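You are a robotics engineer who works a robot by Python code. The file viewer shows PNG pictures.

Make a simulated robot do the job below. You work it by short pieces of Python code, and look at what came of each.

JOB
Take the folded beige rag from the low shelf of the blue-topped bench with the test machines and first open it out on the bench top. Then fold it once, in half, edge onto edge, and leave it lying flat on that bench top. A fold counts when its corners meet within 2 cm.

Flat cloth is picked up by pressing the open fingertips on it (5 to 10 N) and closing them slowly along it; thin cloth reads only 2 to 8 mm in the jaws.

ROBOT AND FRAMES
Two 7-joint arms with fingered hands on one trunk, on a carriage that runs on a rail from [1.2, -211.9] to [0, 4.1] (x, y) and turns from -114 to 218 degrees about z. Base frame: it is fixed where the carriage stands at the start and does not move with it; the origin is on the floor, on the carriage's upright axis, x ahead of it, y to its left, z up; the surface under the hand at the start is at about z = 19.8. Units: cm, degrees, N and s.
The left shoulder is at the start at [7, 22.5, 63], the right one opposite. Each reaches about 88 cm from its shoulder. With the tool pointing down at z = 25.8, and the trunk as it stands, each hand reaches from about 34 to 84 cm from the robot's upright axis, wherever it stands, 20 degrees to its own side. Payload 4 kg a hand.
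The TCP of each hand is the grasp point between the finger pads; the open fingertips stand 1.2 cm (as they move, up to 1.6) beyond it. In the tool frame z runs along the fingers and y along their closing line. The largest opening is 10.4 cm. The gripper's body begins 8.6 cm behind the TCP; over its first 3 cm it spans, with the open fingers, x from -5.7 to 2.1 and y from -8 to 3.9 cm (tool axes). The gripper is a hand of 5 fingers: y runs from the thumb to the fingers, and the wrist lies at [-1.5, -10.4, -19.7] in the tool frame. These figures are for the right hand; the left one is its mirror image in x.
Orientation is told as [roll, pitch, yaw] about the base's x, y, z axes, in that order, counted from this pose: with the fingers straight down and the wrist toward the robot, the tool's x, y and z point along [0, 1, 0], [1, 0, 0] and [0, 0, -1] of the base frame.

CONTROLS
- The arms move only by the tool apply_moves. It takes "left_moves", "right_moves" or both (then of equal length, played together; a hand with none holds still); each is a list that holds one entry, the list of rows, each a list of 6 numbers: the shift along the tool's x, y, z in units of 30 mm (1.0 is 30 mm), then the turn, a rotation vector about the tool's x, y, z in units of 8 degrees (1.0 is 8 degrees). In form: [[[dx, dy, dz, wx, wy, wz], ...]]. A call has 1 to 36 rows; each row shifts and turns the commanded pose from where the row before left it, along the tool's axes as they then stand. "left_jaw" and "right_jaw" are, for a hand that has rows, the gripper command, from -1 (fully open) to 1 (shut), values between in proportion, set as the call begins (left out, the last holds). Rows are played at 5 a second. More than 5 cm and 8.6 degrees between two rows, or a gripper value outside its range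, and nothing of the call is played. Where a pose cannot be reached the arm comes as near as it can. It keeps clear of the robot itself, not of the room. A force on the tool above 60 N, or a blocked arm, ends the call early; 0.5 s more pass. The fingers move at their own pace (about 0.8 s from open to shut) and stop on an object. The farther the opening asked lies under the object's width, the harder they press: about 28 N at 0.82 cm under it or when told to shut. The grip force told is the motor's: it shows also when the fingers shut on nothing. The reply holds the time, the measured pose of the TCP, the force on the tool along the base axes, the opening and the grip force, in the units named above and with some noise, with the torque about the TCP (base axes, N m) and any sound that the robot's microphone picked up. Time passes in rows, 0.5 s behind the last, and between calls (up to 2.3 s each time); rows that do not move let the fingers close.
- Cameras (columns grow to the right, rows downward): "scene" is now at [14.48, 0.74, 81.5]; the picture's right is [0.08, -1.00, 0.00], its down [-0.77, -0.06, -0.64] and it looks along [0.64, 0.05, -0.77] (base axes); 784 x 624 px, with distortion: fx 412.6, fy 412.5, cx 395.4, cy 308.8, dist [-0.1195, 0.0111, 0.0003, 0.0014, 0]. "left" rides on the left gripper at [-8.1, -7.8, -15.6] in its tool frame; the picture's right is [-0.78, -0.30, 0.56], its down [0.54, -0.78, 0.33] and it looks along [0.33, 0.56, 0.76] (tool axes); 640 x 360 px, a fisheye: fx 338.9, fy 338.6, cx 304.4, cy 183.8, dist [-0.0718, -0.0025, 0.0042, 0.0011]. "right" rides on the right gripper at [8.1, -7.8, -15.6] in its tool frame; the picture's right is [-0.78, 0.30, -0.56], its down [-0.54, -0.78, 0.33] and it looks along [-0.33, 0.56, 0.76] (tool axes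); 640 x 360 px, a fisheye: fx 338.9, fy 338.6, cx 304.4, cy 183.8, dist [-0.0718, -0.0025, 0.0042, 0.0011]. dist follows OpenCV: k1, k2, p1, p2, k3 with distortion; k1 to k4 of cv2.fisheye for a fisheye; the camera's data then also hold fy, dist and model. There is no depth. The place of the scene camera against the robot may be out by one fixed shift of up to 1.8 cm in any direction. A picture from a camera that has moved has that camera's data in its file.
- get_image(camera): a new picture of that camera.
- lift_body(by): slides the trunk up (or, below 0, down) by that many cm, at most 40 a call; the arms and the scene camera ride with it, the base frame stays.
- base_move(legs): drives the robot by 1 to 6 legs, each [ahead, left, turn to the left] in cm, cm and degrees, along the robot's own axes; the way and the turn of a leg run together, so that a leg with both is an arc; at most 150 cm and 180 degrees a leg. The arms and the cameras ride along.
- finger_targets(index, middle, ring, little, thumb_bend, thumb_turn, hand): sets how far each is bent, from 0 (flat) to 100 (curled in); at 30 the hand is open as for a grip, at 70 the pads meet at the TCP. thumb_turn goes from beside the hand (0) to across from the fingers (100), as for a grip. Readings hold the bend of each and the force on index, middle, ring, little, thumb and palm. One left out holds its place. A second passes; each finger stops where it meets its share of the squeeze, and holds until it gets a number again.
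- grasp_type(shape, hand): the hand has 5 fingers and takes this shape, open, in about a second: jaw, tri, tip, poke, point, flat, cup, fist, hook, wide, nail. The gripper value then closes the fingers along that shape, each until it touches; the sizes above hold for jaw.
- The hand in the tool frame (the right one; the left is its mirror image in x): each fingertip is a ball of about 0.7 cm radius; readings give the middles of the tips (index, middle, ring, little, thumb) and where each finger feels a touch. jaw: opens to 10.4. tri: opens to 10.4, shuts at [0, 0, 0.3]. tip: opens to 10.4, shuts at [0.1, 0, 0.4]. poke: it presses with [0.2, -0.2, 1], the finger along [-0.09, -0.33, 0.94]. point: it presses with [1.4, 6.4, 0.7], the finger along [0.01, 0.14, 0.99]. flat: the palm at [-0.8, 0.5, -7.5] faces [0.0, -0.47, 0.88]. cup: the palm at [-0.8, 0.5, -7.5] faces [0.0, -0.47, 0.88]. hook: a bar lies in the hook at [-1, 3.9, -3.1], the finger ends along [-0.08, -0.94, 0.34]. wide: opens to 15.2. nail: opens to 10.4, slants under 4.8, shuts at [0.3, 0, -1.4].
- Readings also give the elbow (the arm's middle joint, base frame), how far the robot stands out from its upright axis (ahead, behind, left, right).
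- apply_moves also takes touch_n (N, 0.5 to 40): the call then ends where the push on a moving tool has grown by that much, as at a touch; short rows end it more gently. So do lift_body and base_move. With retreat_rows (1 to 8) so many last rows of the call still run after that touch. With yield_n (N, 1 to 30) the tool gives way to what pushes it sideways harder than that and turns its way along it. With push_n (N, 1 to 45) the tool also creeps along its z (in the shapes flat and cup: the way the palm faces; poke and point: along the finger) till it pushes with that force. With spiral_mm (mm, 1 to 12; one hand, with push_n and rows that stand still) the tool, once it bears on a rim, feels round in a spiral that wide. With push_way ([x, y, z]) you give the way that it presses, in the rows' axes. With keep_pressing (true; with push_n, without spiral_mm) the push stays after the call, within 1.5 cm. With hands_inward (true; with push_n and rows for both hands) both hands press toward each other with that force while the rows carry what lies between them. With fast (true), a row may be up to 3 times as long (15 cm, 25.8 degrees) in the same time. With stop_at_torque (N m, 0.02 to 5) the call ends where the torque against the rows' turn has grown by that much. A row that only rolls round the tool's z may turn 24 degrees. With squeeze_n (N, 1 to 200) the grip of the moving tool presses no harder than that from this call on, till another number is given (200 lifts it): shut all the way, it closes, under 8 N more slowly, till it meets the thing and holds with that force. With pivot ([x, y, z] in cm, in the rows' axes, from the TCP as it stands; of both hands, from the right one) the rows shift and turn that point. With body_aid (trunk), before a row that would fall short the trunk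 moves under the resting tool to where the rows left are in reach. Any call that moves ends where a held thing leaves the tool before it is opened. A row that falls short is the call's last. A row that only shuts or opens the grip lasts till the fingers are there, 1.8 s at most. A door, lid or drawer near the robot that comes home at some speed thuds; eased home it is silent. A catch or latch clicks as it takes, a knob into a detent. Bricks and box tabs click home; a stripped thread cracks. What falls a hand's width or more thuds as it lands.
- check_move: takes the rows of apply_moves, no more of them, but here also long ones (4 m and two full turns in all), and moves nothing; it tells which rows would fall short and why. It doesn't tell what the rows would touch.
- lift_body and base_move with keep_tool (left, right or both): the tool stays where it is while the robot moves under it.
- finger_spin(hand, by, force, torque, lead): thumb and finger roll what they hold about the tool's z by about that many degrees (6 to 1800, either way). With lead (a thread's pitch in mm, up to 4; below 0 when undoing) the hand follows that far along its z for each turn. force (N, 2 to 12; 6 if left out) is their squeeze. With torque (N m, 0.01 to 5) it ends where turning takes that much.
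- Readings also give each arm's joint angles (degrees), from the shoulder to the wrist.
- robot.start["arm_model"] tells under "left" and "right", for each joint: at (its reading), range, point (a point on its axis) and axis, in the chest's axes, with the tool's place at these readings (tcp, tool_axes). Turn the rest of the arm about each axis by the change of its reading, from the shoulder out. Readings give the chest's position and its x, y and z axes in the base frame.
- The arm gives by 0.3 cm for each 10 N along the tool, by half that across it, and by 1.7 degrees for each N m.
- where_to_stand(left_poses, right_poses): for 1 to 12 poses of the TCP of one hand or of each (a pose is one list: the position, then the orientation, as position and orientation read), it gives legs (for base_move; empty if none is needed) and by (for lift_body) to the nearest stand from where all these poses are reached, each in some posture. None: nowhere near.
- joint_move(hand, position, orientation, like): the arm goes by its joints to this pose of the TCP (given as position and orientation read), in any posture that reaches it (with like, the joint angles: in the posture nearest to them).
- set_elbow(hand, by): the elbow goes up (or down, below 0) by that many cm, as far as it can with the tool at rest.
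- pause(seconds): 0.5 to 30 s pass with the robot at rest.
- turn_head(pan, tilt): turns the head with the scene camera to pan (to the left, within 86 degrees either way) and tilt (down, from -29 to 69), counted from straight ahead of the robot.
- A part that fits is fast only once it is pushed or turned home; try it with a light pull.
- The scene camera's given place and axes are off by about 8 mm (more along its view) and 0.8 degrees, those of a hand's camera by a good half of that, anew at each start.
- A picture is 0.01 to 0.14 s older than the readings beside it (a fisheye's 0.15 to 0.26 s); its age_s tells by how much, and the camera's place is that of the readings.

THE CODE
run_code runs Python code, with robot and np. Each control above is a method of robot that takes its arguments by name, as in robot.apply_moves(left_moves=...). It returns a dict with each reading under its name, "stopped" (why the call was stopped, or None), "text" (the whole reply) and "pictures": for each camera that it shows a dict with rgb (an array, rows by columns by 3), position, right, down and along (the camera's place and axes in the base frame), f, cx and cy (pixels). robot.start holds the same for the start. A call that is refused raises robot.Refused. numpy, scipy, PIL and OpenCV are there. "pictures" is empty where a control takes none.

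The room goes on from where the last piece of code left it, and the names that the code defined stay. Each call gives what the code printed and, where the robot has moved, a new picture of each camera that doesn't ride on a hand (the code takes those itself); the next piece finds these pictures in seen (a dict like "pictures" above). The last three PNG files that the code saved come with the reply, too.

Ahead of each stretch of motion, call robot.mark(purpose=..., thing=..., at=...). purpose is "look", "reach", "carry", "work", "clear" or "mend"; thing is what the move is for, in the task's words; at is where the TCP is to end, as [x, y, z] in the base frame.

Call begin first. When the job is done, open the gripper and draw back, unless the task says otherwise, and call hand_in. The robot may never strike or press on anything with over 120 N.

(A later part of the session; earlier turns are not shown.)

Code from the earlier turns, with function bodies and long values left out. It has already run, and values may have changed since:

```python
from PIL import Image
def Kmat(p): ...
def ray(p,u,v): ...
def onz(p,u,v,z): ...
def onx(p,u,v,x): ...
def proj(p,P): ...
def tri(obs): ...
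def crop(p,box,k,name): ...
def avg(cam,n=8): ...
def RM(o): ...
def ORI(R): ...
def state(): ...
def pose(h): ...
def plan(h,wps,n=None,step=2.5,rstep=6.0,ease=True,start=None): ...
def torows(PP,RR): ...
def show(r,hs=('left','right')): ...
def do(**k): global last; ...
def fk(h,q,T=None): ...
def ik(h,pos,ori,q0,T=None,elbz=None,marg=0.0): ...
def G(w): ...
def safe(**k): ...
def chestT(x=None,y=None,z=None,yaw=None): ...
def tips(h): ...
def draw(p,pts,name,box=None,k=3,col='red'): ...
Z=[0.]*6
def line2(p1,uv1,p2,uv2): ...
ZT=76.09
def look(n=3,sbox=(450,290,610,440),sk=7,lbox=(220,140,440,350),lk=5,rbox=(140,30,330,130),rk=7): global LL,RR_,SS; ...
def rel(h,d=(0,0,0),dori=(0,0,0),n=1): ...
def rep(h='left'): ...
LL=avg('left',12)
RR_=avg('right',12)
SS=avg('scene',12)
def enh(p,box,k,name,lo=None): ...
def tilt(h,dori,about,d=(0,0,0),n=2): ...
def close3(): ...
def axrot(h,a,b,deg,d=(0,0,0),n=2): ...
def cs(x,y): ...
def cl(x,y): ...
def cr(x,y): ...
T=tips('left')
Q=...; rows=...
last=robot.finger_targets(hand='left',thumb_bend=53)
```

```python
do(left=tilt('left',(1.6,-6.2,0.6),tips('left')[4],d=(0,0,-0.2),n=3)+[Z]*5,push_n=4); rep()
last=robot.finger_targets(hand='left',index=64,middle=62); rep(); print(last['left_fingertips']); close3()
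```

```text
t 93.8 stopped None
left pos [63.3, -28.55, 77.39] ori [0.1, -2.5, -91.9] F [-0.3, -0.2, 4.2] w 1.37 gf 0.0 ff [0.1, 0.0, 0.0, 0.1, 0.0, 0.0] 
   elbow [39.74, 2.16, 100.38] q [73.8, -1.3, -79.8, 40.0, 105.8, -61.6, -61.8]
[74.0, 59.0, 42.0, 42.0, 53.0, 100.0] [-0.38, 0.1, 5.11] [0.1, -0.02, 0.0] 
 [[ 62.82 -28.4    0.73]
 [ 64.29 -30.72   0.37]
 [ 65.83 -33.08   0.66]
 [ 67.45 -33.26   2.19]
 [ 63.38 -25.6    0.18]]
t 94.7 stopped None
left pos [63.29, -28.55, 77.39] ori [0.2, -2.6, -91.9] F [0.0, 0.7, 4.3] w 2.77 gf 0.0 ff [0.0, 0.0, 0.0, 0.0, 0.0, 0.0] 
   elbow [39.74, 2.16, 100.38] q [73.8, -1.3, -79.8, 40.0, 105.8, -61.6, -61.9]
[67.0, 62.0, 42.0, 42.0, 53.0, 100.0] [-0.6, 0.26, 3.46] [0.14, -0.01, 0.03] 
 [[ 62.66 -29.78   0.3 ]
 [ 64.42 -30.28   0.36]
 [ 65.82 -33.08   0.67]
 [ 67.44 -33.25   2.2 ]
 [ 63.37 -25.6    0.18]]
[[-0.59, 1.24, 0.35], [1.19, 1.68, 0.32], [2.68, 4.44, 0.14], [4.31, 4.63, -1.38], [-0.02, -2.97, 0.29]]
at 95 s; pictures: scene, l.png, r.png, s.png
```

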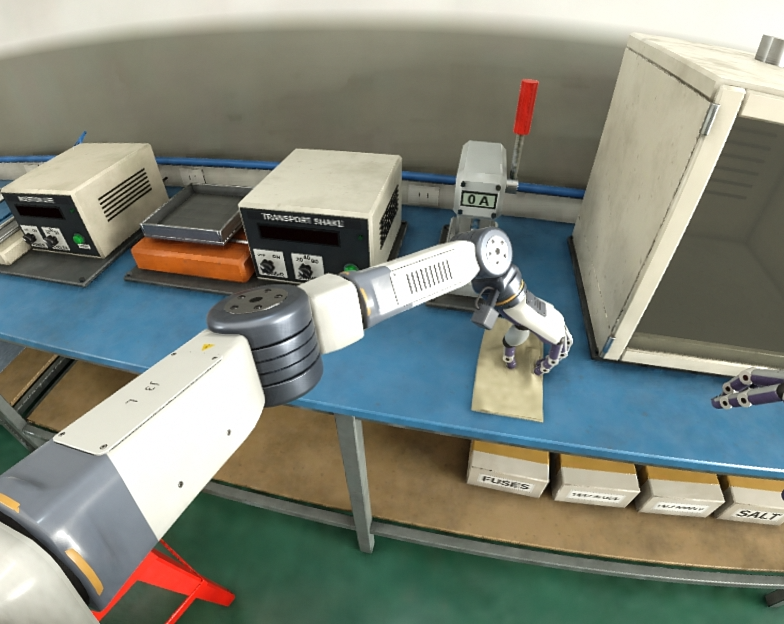

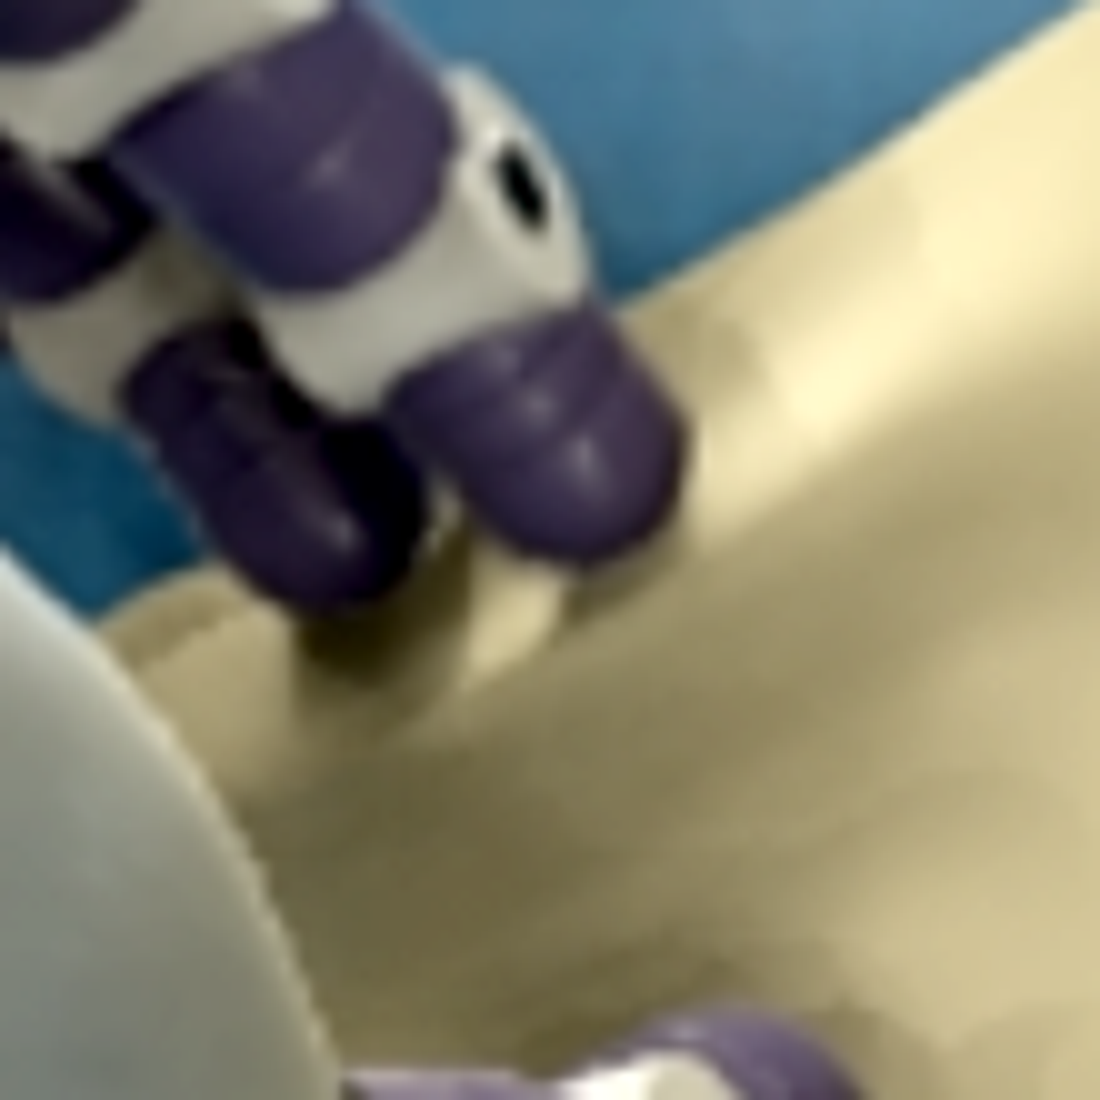

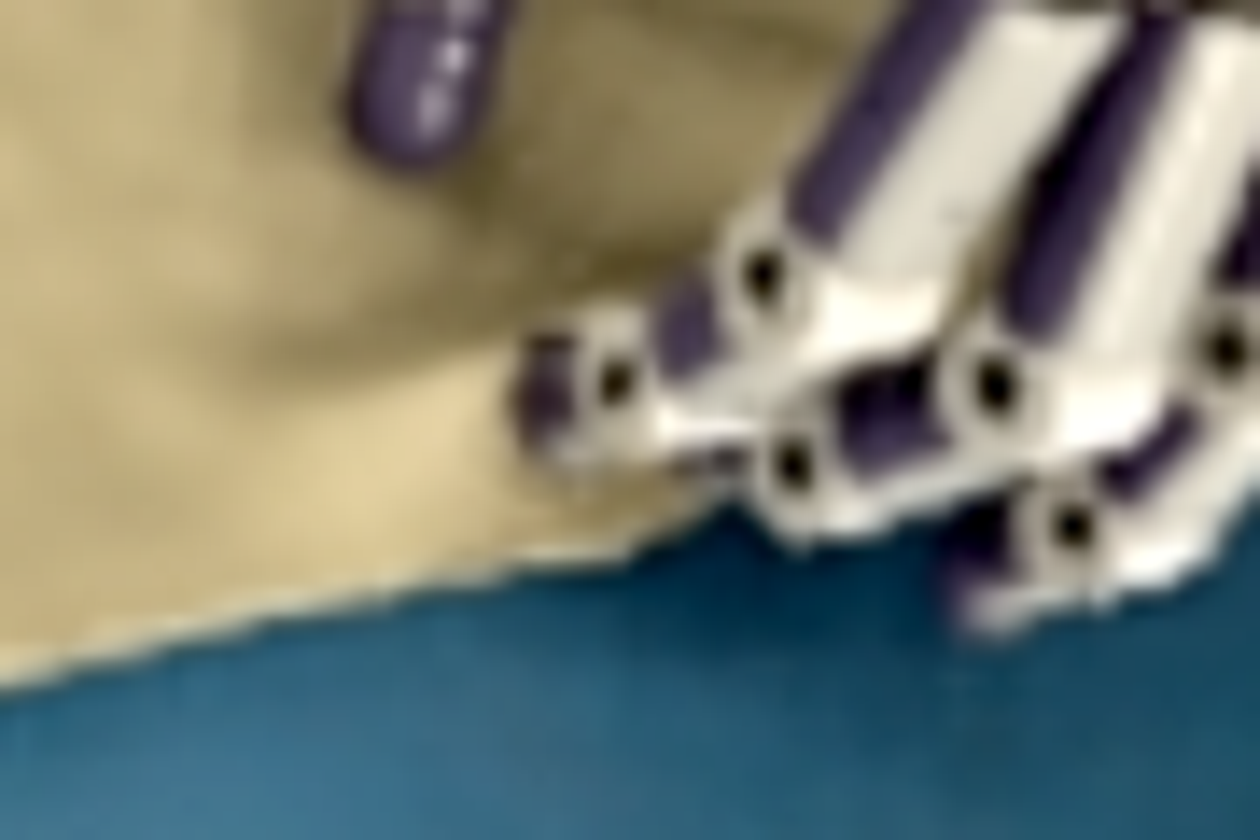

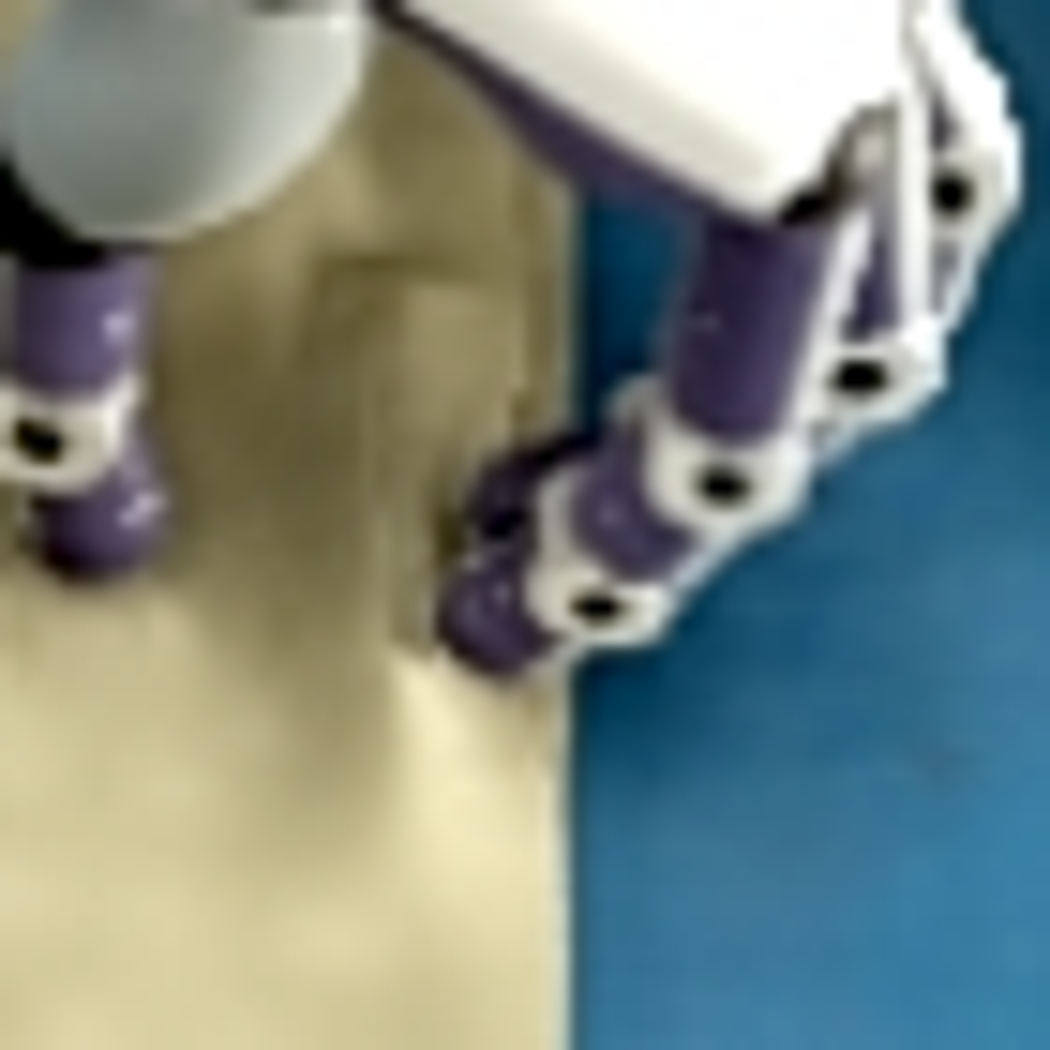

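```python
do(left=rel('left',(0.05,1.4,0),n=5)+[Z]*2,left_jaw=G(1.5),squeeze_n=7); rep(); print(last['left_fingertips'])
look(6); enh(LL,(260,150,400,290),8,'l.png'); enh(RR_,(185,55,285,125),12,'r.png'); enh(SS,(495,330,575,400),14,'s.png')
```

```text
t 96.8 stopped None
left pos [63.27, -27.18, 77.39] ori [0.1, -2.8, -92.1] F [-0.1, -0.5, 3.5] w 0.67 gf 1.3 ff [0.0, 0.0, 0.0, 0.0, 0.1, 0.0] 
   elbow [39.69, 3.47, 100.19] q [73.3, 1.1, -79.4, 42.6, 105.6, -61.7, -61.8]
[71.0, 70.0, 71.0, 72.0, 63.0, 100.0] [0.09, -0.62, 3.05] [0.0, -0.01, -0.01] 
 [[ 62.73 -27.47   0.31]
 [ 64.37 -27.76   0.26]
 [ 65.99 -27.36   0.62]
 [ 67.54 -27.47   1.84]
 [ 63.38 -25.7    0.35]]
[[-0.53, 0.3, 0.3], [1.12, 0.52, 0.37], [2.72, 0.08, -0.01], [4.28, 0.19, -1.22], [0.06, -1.49, 0.18]]
at 97 s; pictures: scene, l.png, r.png, s.png
```

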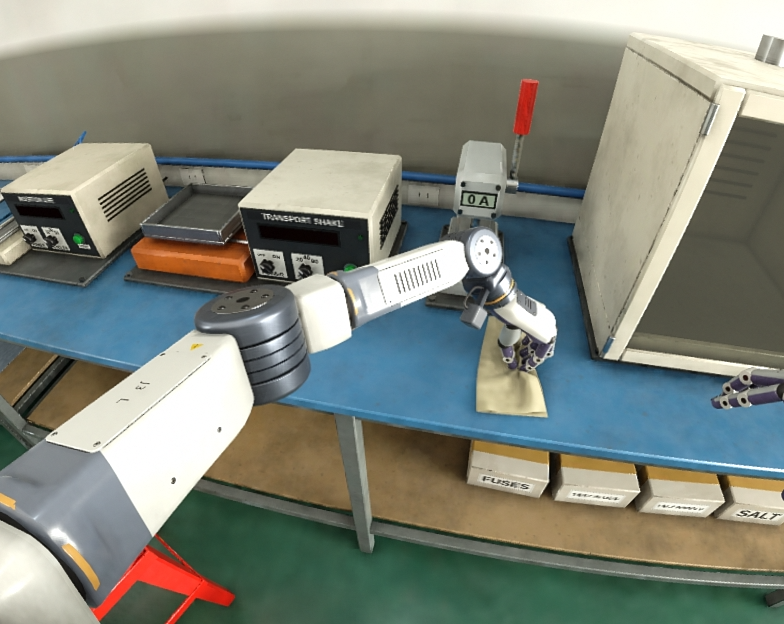

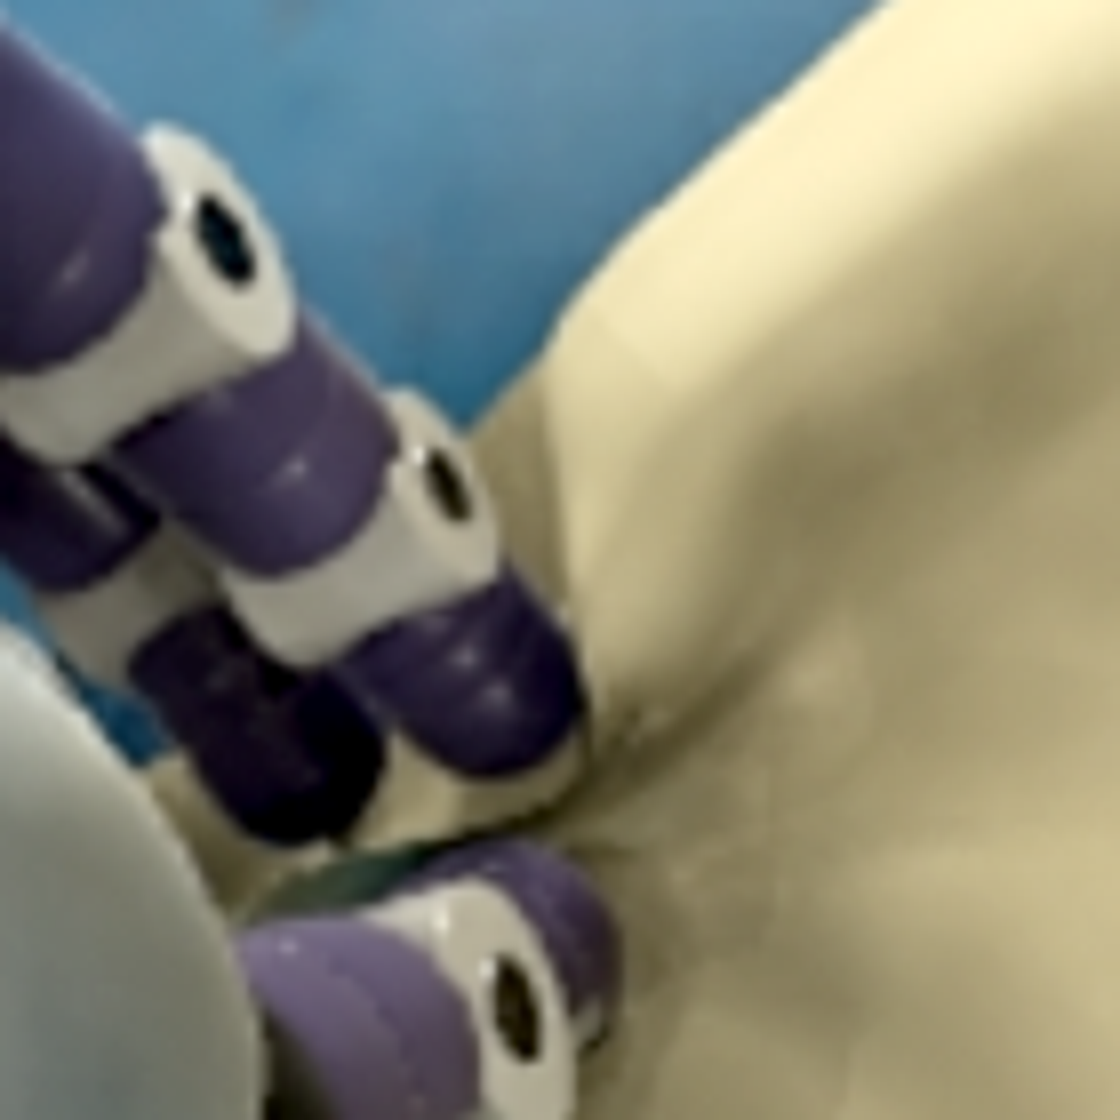

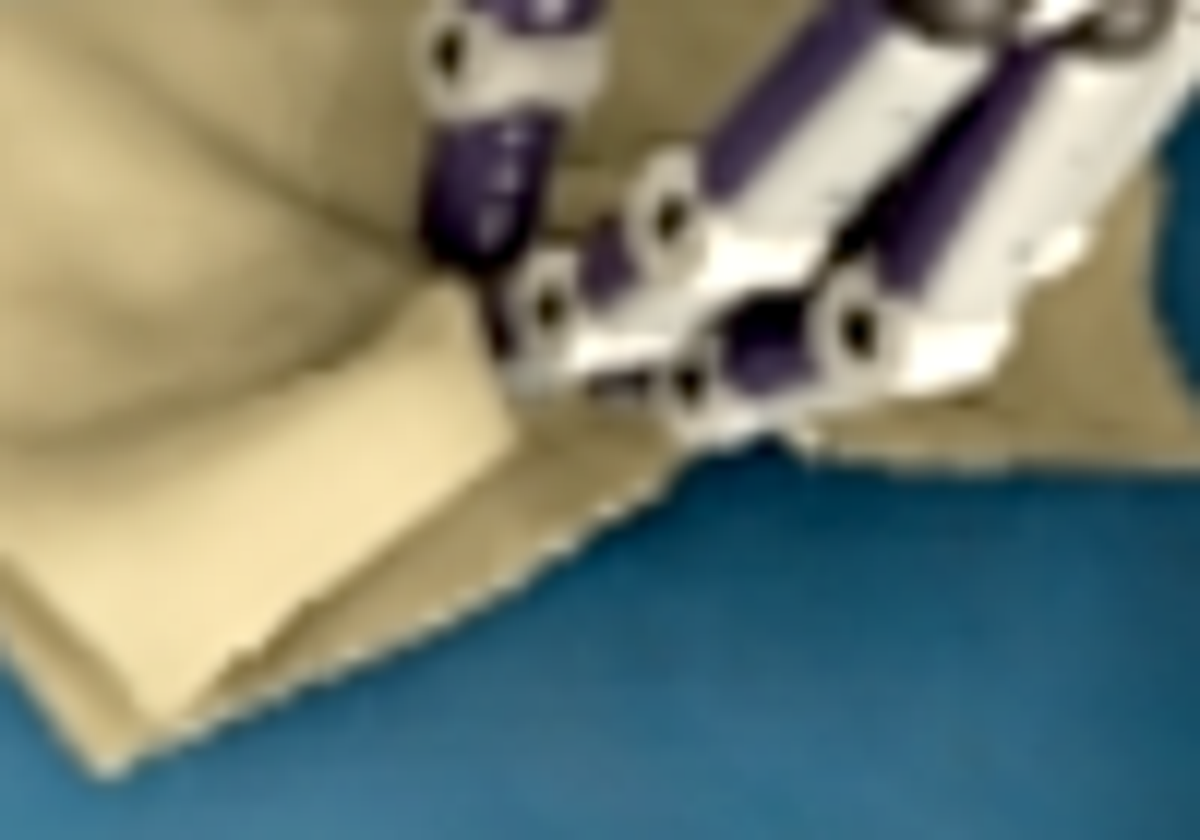

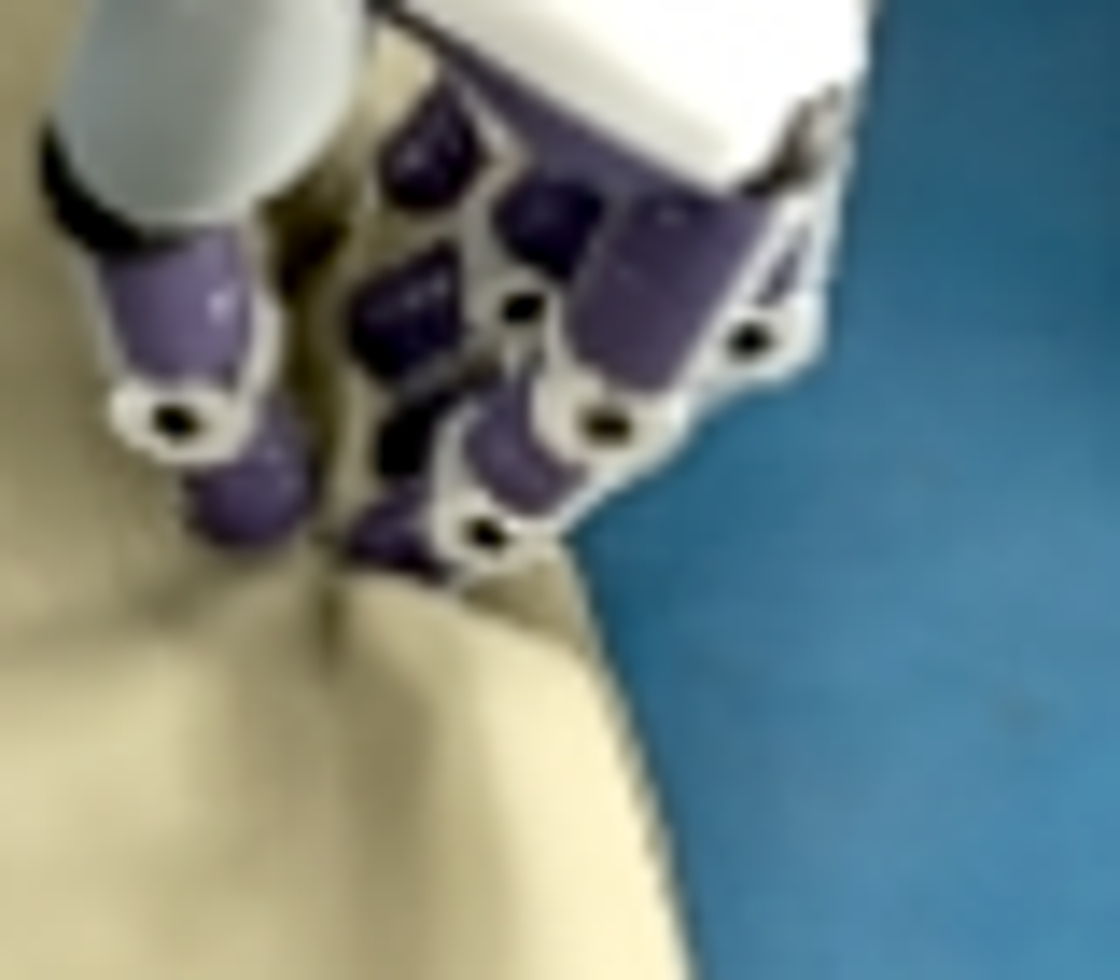

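```python
T=tips('left')
def cs(x,y): return (495+x/14-.5,330+y/14-.5)
def cl(x,y): return (260+x/8-.5,150+y/8-.5)
def cr(x,y): return (185+x/12-.5,55+y/12-.5)
print('thumb',onz(SS,*cs(255,490),T[4][2]),T[4])
print('bottom edge scene',[onz(SS,*cs(*q),ZT+.08) for q in [(565,545),(600,640),(680,900)]])
print('bottom edge left',[onz(LL,*cl(*q),ZT+.08) for q in [(140,770),(470,430),(545,350)]])
print('bottom edge right',[onz(RR_,*cr(*q),ZT+.08) for q in [(105,778),(400,645),(660,490),(800,462),(1150,470)]])
print('top edge right',[onz(RR_,*cr(*q),ZT+.3) for q in [(165,725),(310,605),(515,435)]])
print('crest',line2 and tri([(LL,*cl(420,835)),(SS,*cs(345,470))]),'shoulder',tri([(LL,*cl(640,720)),(SS,*cs(350,575)),(RR_,*cr(445,285))]),'corner',tri([(LL,*cl(550,350)),(SS,*cs(585,660)),(RR_,*cr(515,435))]))
Image.fromarray(LL['rgb']).resize((1600,900),Image.BICUBIC).save('l.png'); crop(RR_,(140,30,330,130),7,'r.png'); crop(SS,(450,290,610,440),7,'s.png')
```

```text
thumb [ 62.67 -25.56  77.14] [ 63.38 -25.7   77.14]
bottom edge scene [array([ 63.4 , -29.48,  76.17]), array([ 61.98, -29.85,  76.17]), array([ 58.27, -30.63,  76.17])]
bottom edge left [array([ 65.74, -29.14,  76.17]), array([ 61.95, -30.05,  76.17]), array([ 61.13, -30.26,  76.17])]
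bottom edge right [array([ 54.29, -31.85,  76.17]), array([ 58.84, -31.27,  76.17]), array([ 63.84, -30.1 ,  76.17]), array([ 66.28, -30.15,  76.17]), array([ 72.16, -31.43,  76.17])]
top edge right [array([ 55.17, -31.57,  76.39]), array([ 57.83, -30.61,  76.39]), array([ 62.06, -29.02,  76.39])]
crest (array([ 62.89, -26.56,  77.48]), [0.0, 0.0]) shoulder (array([ 61.68, -26.87,  76.86]), [0.34, 0.17, 0.31]) corner (array([ 60.85, -29.51,  77.21]), [0.13, 0.14, 0.24])
at 97 s; pictures: l.png, r.png, s.png
```

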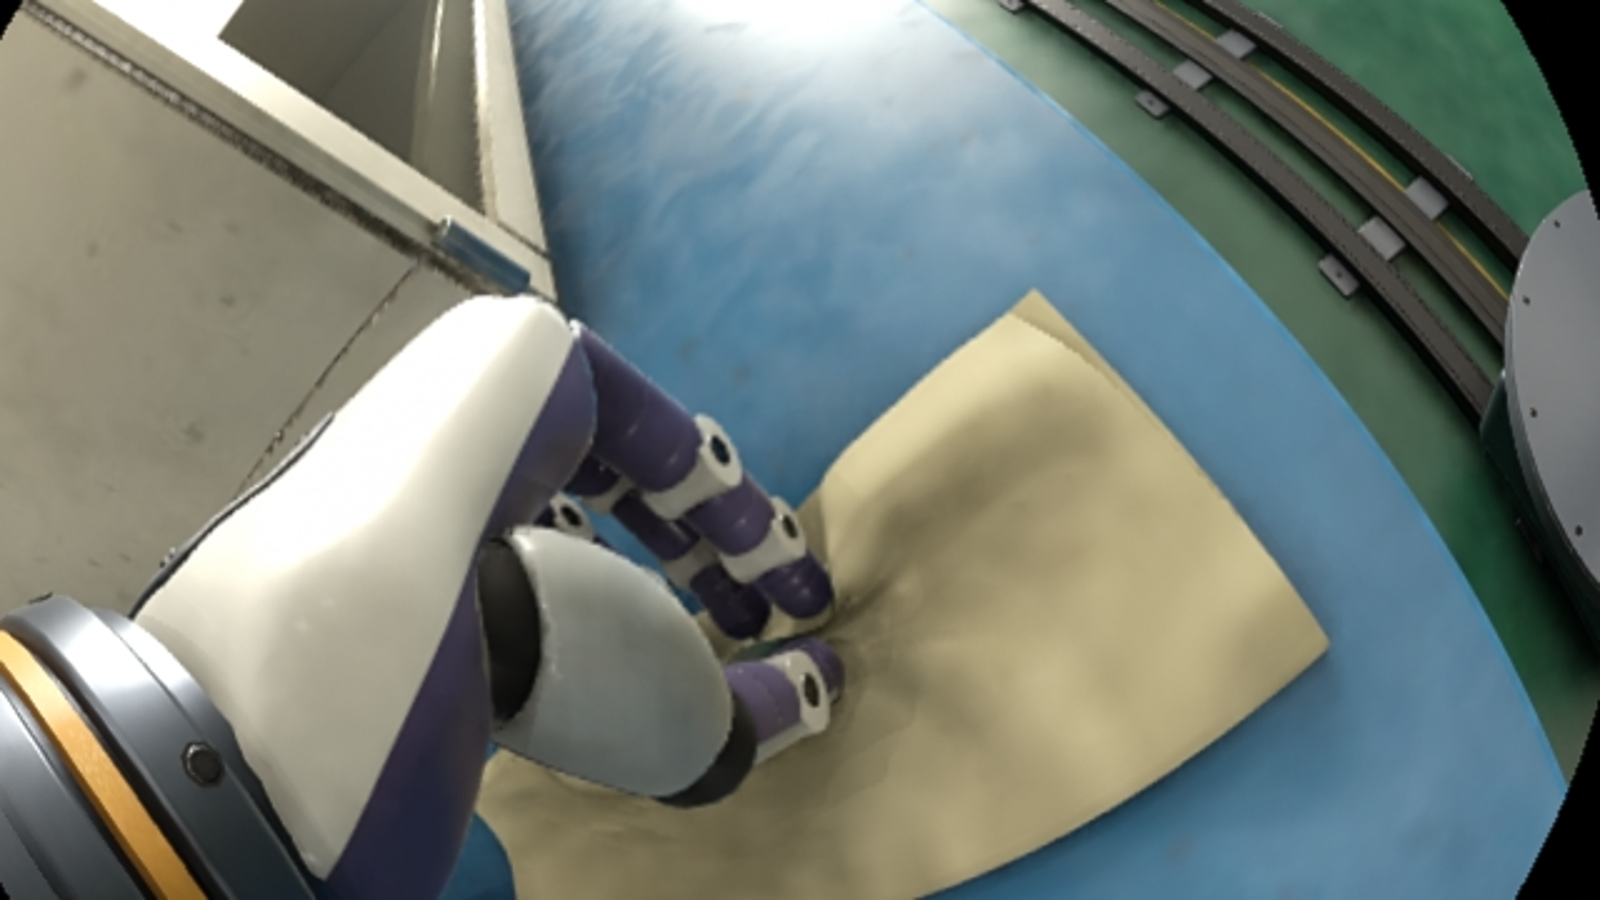

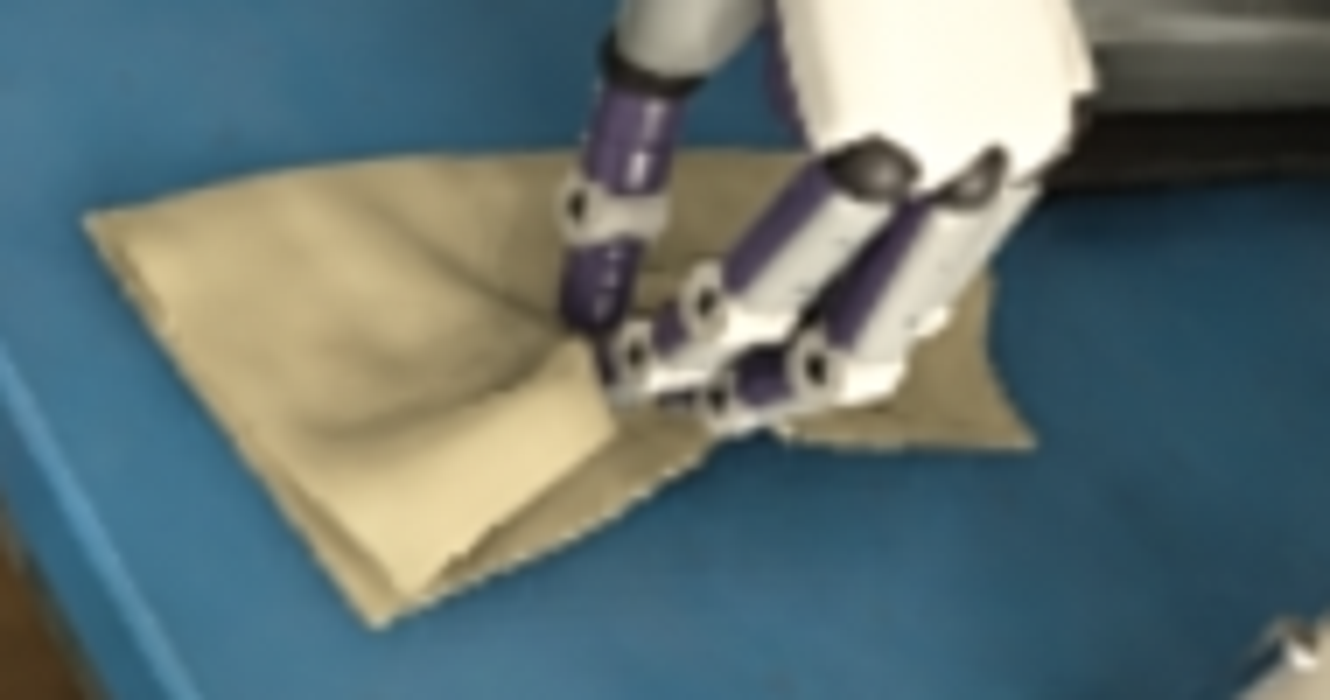

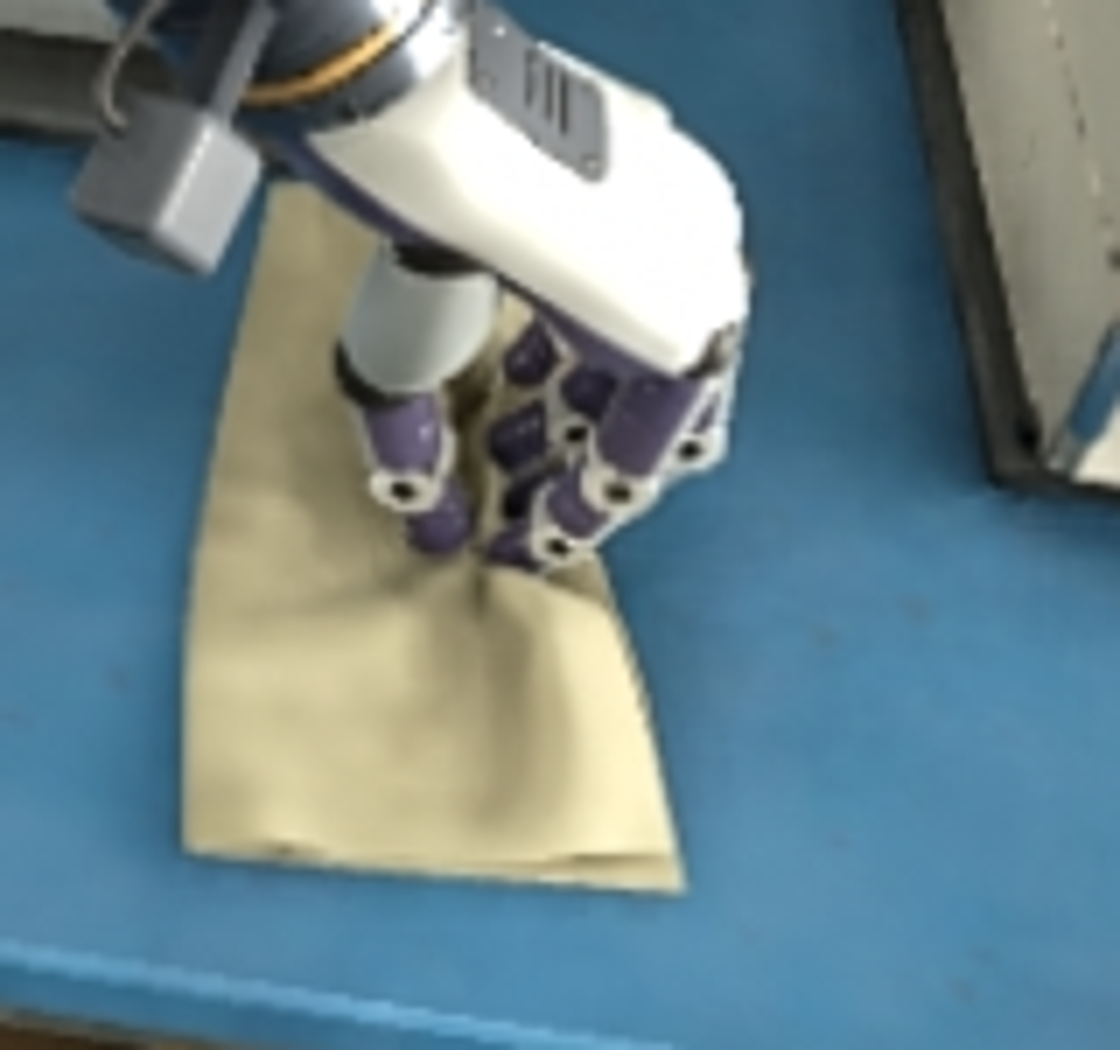

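```python
robot.mark(purpose='work',thing='rag (open it out)',at=[63,-25.5,80.5])
do(left=[Z]*4,left_jaw=1,squeeze_n=10); rep(); print(last['left_fingertips'])
rows=plan('left',[([63.2,-26.7,78.6],[0,-2,-92]),([63,-25.8,80.5],[0,0,-92])],step=0.6)
do(left=rows); rep()
look(4,lbox=(160,60,560,360),lk=3)
```

```text
t 98.1 stopped None
left pos [63.3, -27.13, 77.39] ori [0.2, -2.8, -92.1] F [-0.1, 0.2, 3.5] w 0.0 gf 9.2 ff [0.0, 0.1, 0.0, 0.1, 0.0, 0.0] 
   elbow [39.69, 3.47, 100.19] q [73.3, 1.1, -79.4, 42.5, 105.6, -61.7, -61.8]
[70.0, 72.0, 72.0, 72.0, 67.0, 100.0] [-0.26, -0.19, 3.1] [0.0, -0.02, 0.01] 
 [[ 62.68 -27.33   0.28]
 [ 64.37 -27.39   0.34]
 [ 65.93 -27.16   0.62]
 [ 67.57 -27.42   1.84]
 [ 63.19 -26.13   0.3 ]]
[[-0.61, 0.21, 0.33], [1.08, 0.21, 0.27], [2.63, -0.07, -0.01], [4.28, 0.19, -1.22], [-0.15, -1.01, 0.25]]
t 99.9 stopped None
left pos [63.01, -25.82, 80.25] ori [0.1, 0.0, -91.9] F [-0.9, 0.4, 0.4] w 0.0 gf 9.5 ff [0.0, 0.1, 0.0, 0.0, 0.0, 0.0] 
   elbow [40.21, 5.35, 101.9] q [76.4, 3.9, -80.0, 48.2, 103.8, -64.4, -56.2]
[71.0, 72.0, 72.0, 72.0, 66.0, 100.0] None [0.02, 0.0, -0.01] 
 [[ 62.56 -25.98   3.  ]
 [ 64.08 -25.81   3.25]
 [ 65.64 -25.84   3.47]
 [ 67.28 -26.15   4.69]
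 [ 63.05 -24.81   3.3 ]]
at 100 s; pictures: scene, l.png, r.png, s.png
```

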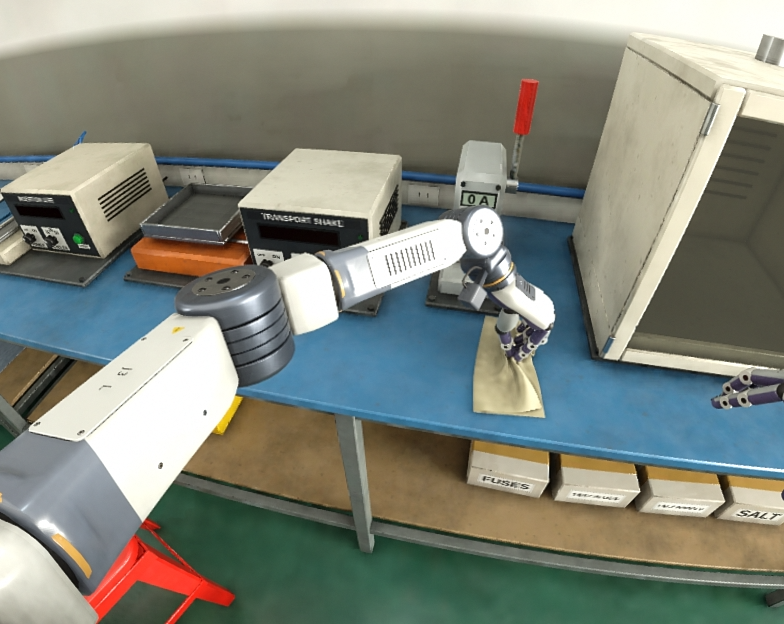

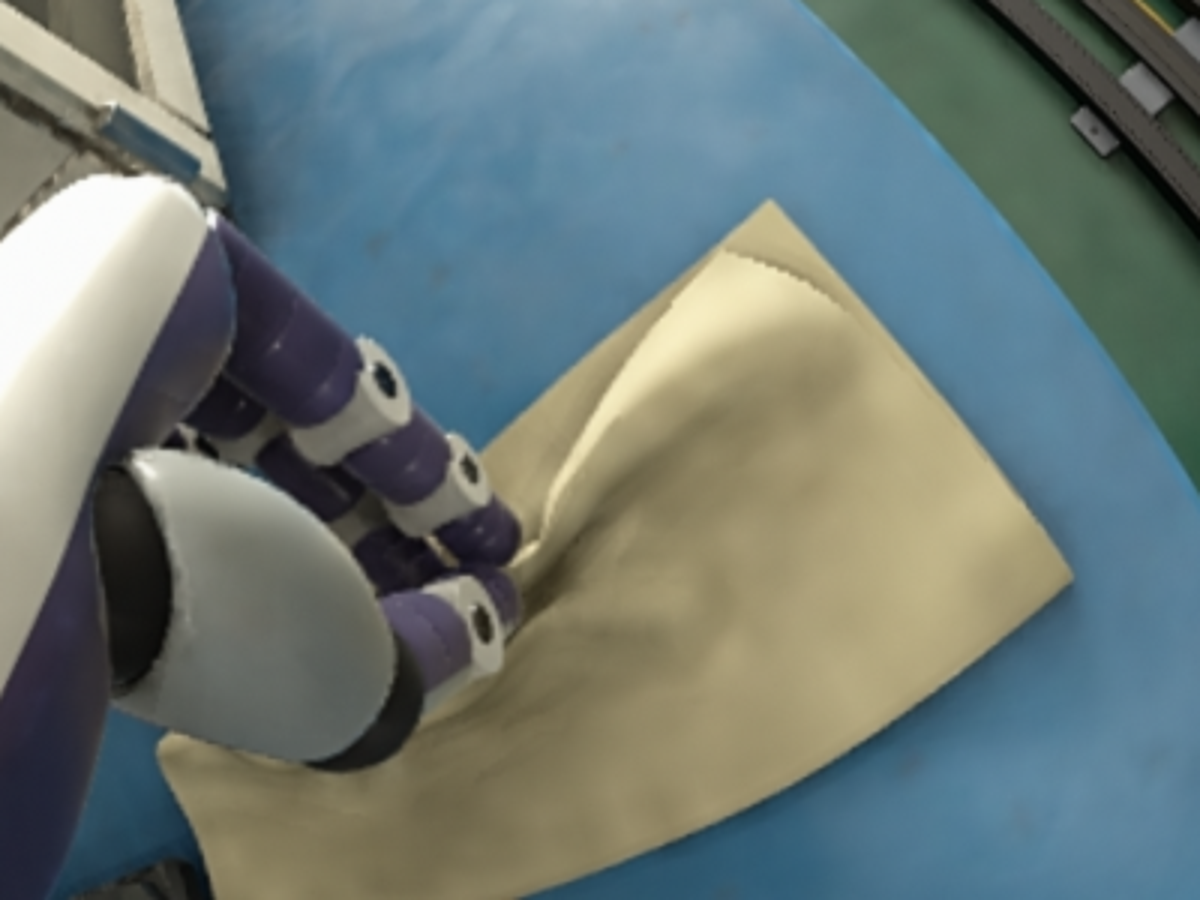

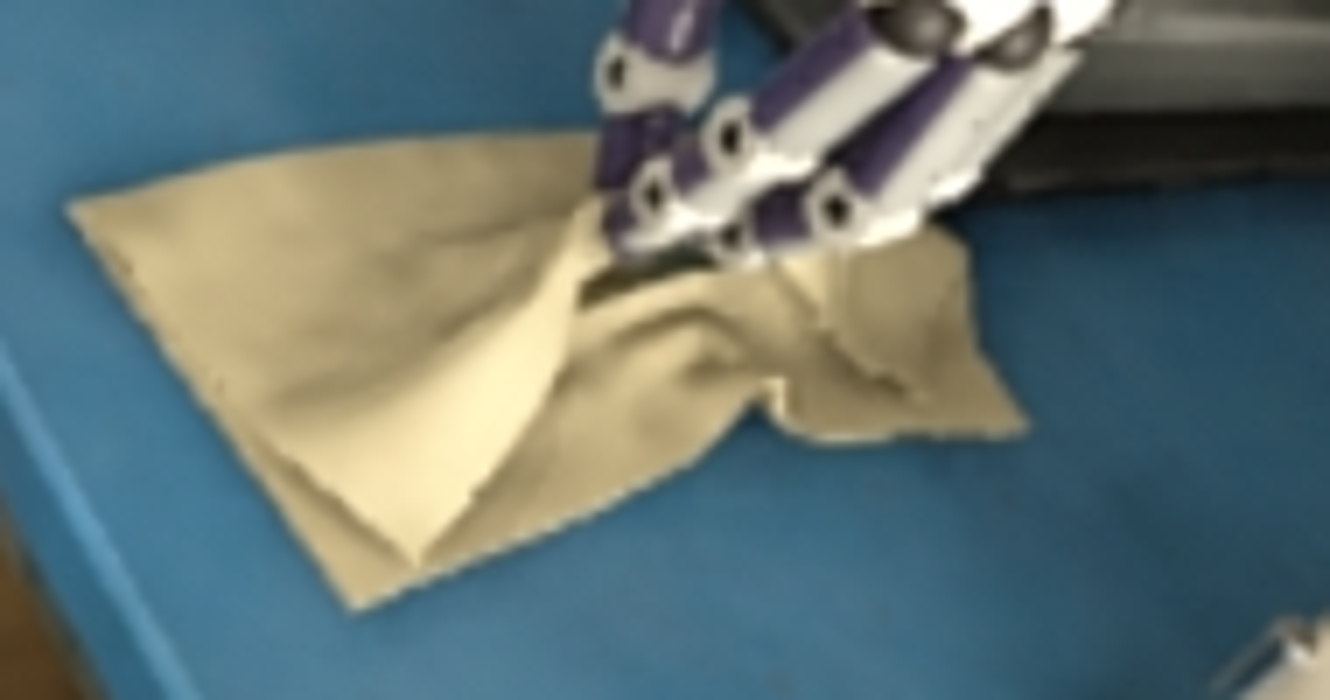

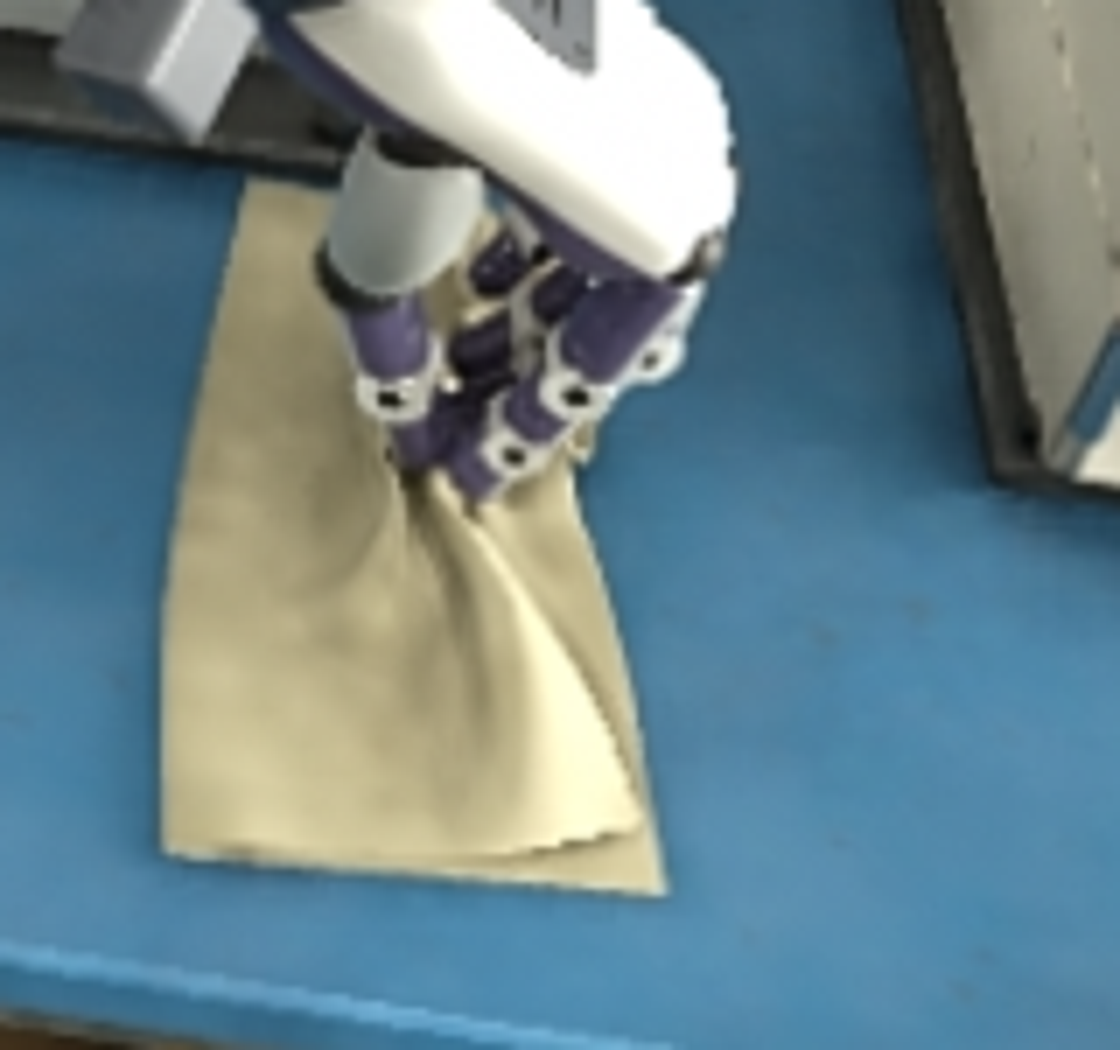

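```python
robot.mark(purpose='work',thing='rag (open it out)',at=[62.3,-16,85.3])
rows=plan('left',[([62.7,-23.5,83.6],[0,-6,-91]),([62.4,-19.7,85.6],[0,-14,-90]),([62.3,-16,85.3],[0,-20,-90])],step=1.3)
if safe(left=rows):
    rep(); look(4,sbox=(420,280,600,440),sk=6,lbox=(100,0,640,360),lk=2,rbox=(110,0,330,130),rk=6)
```

```text
t 102.5 stopped None
left pos [62.19, -15.93, 85.34] ori [-0.2, -19.6, -90.0] F [0.1, 0.0, 0.3] w 0.0 gf 10.0 ff [0.1, 0.0, 0.0, 0.0, 0.0, 0.1] 
   elbow [36.9, 17.93, 99.17] q [69.2, 25.6, -67.8, 65.9, 117.2, -63.1, -65.1]
[71.0, 72.0, 72.0, 72.0, 66.0, 100.0] None [0.01, -0.03, -0.01] 
 [[ 61.74 -16.24   8.18]
 [ 63.34 -16.13   8.33]
 [ 64.82 -15.86   8.53]
 [ 66.47 -15.7    9.75]
 [ 62.2  -15.03   8.06]]
at 103 s; pictures: scene, l.png, r.png, s.png
```

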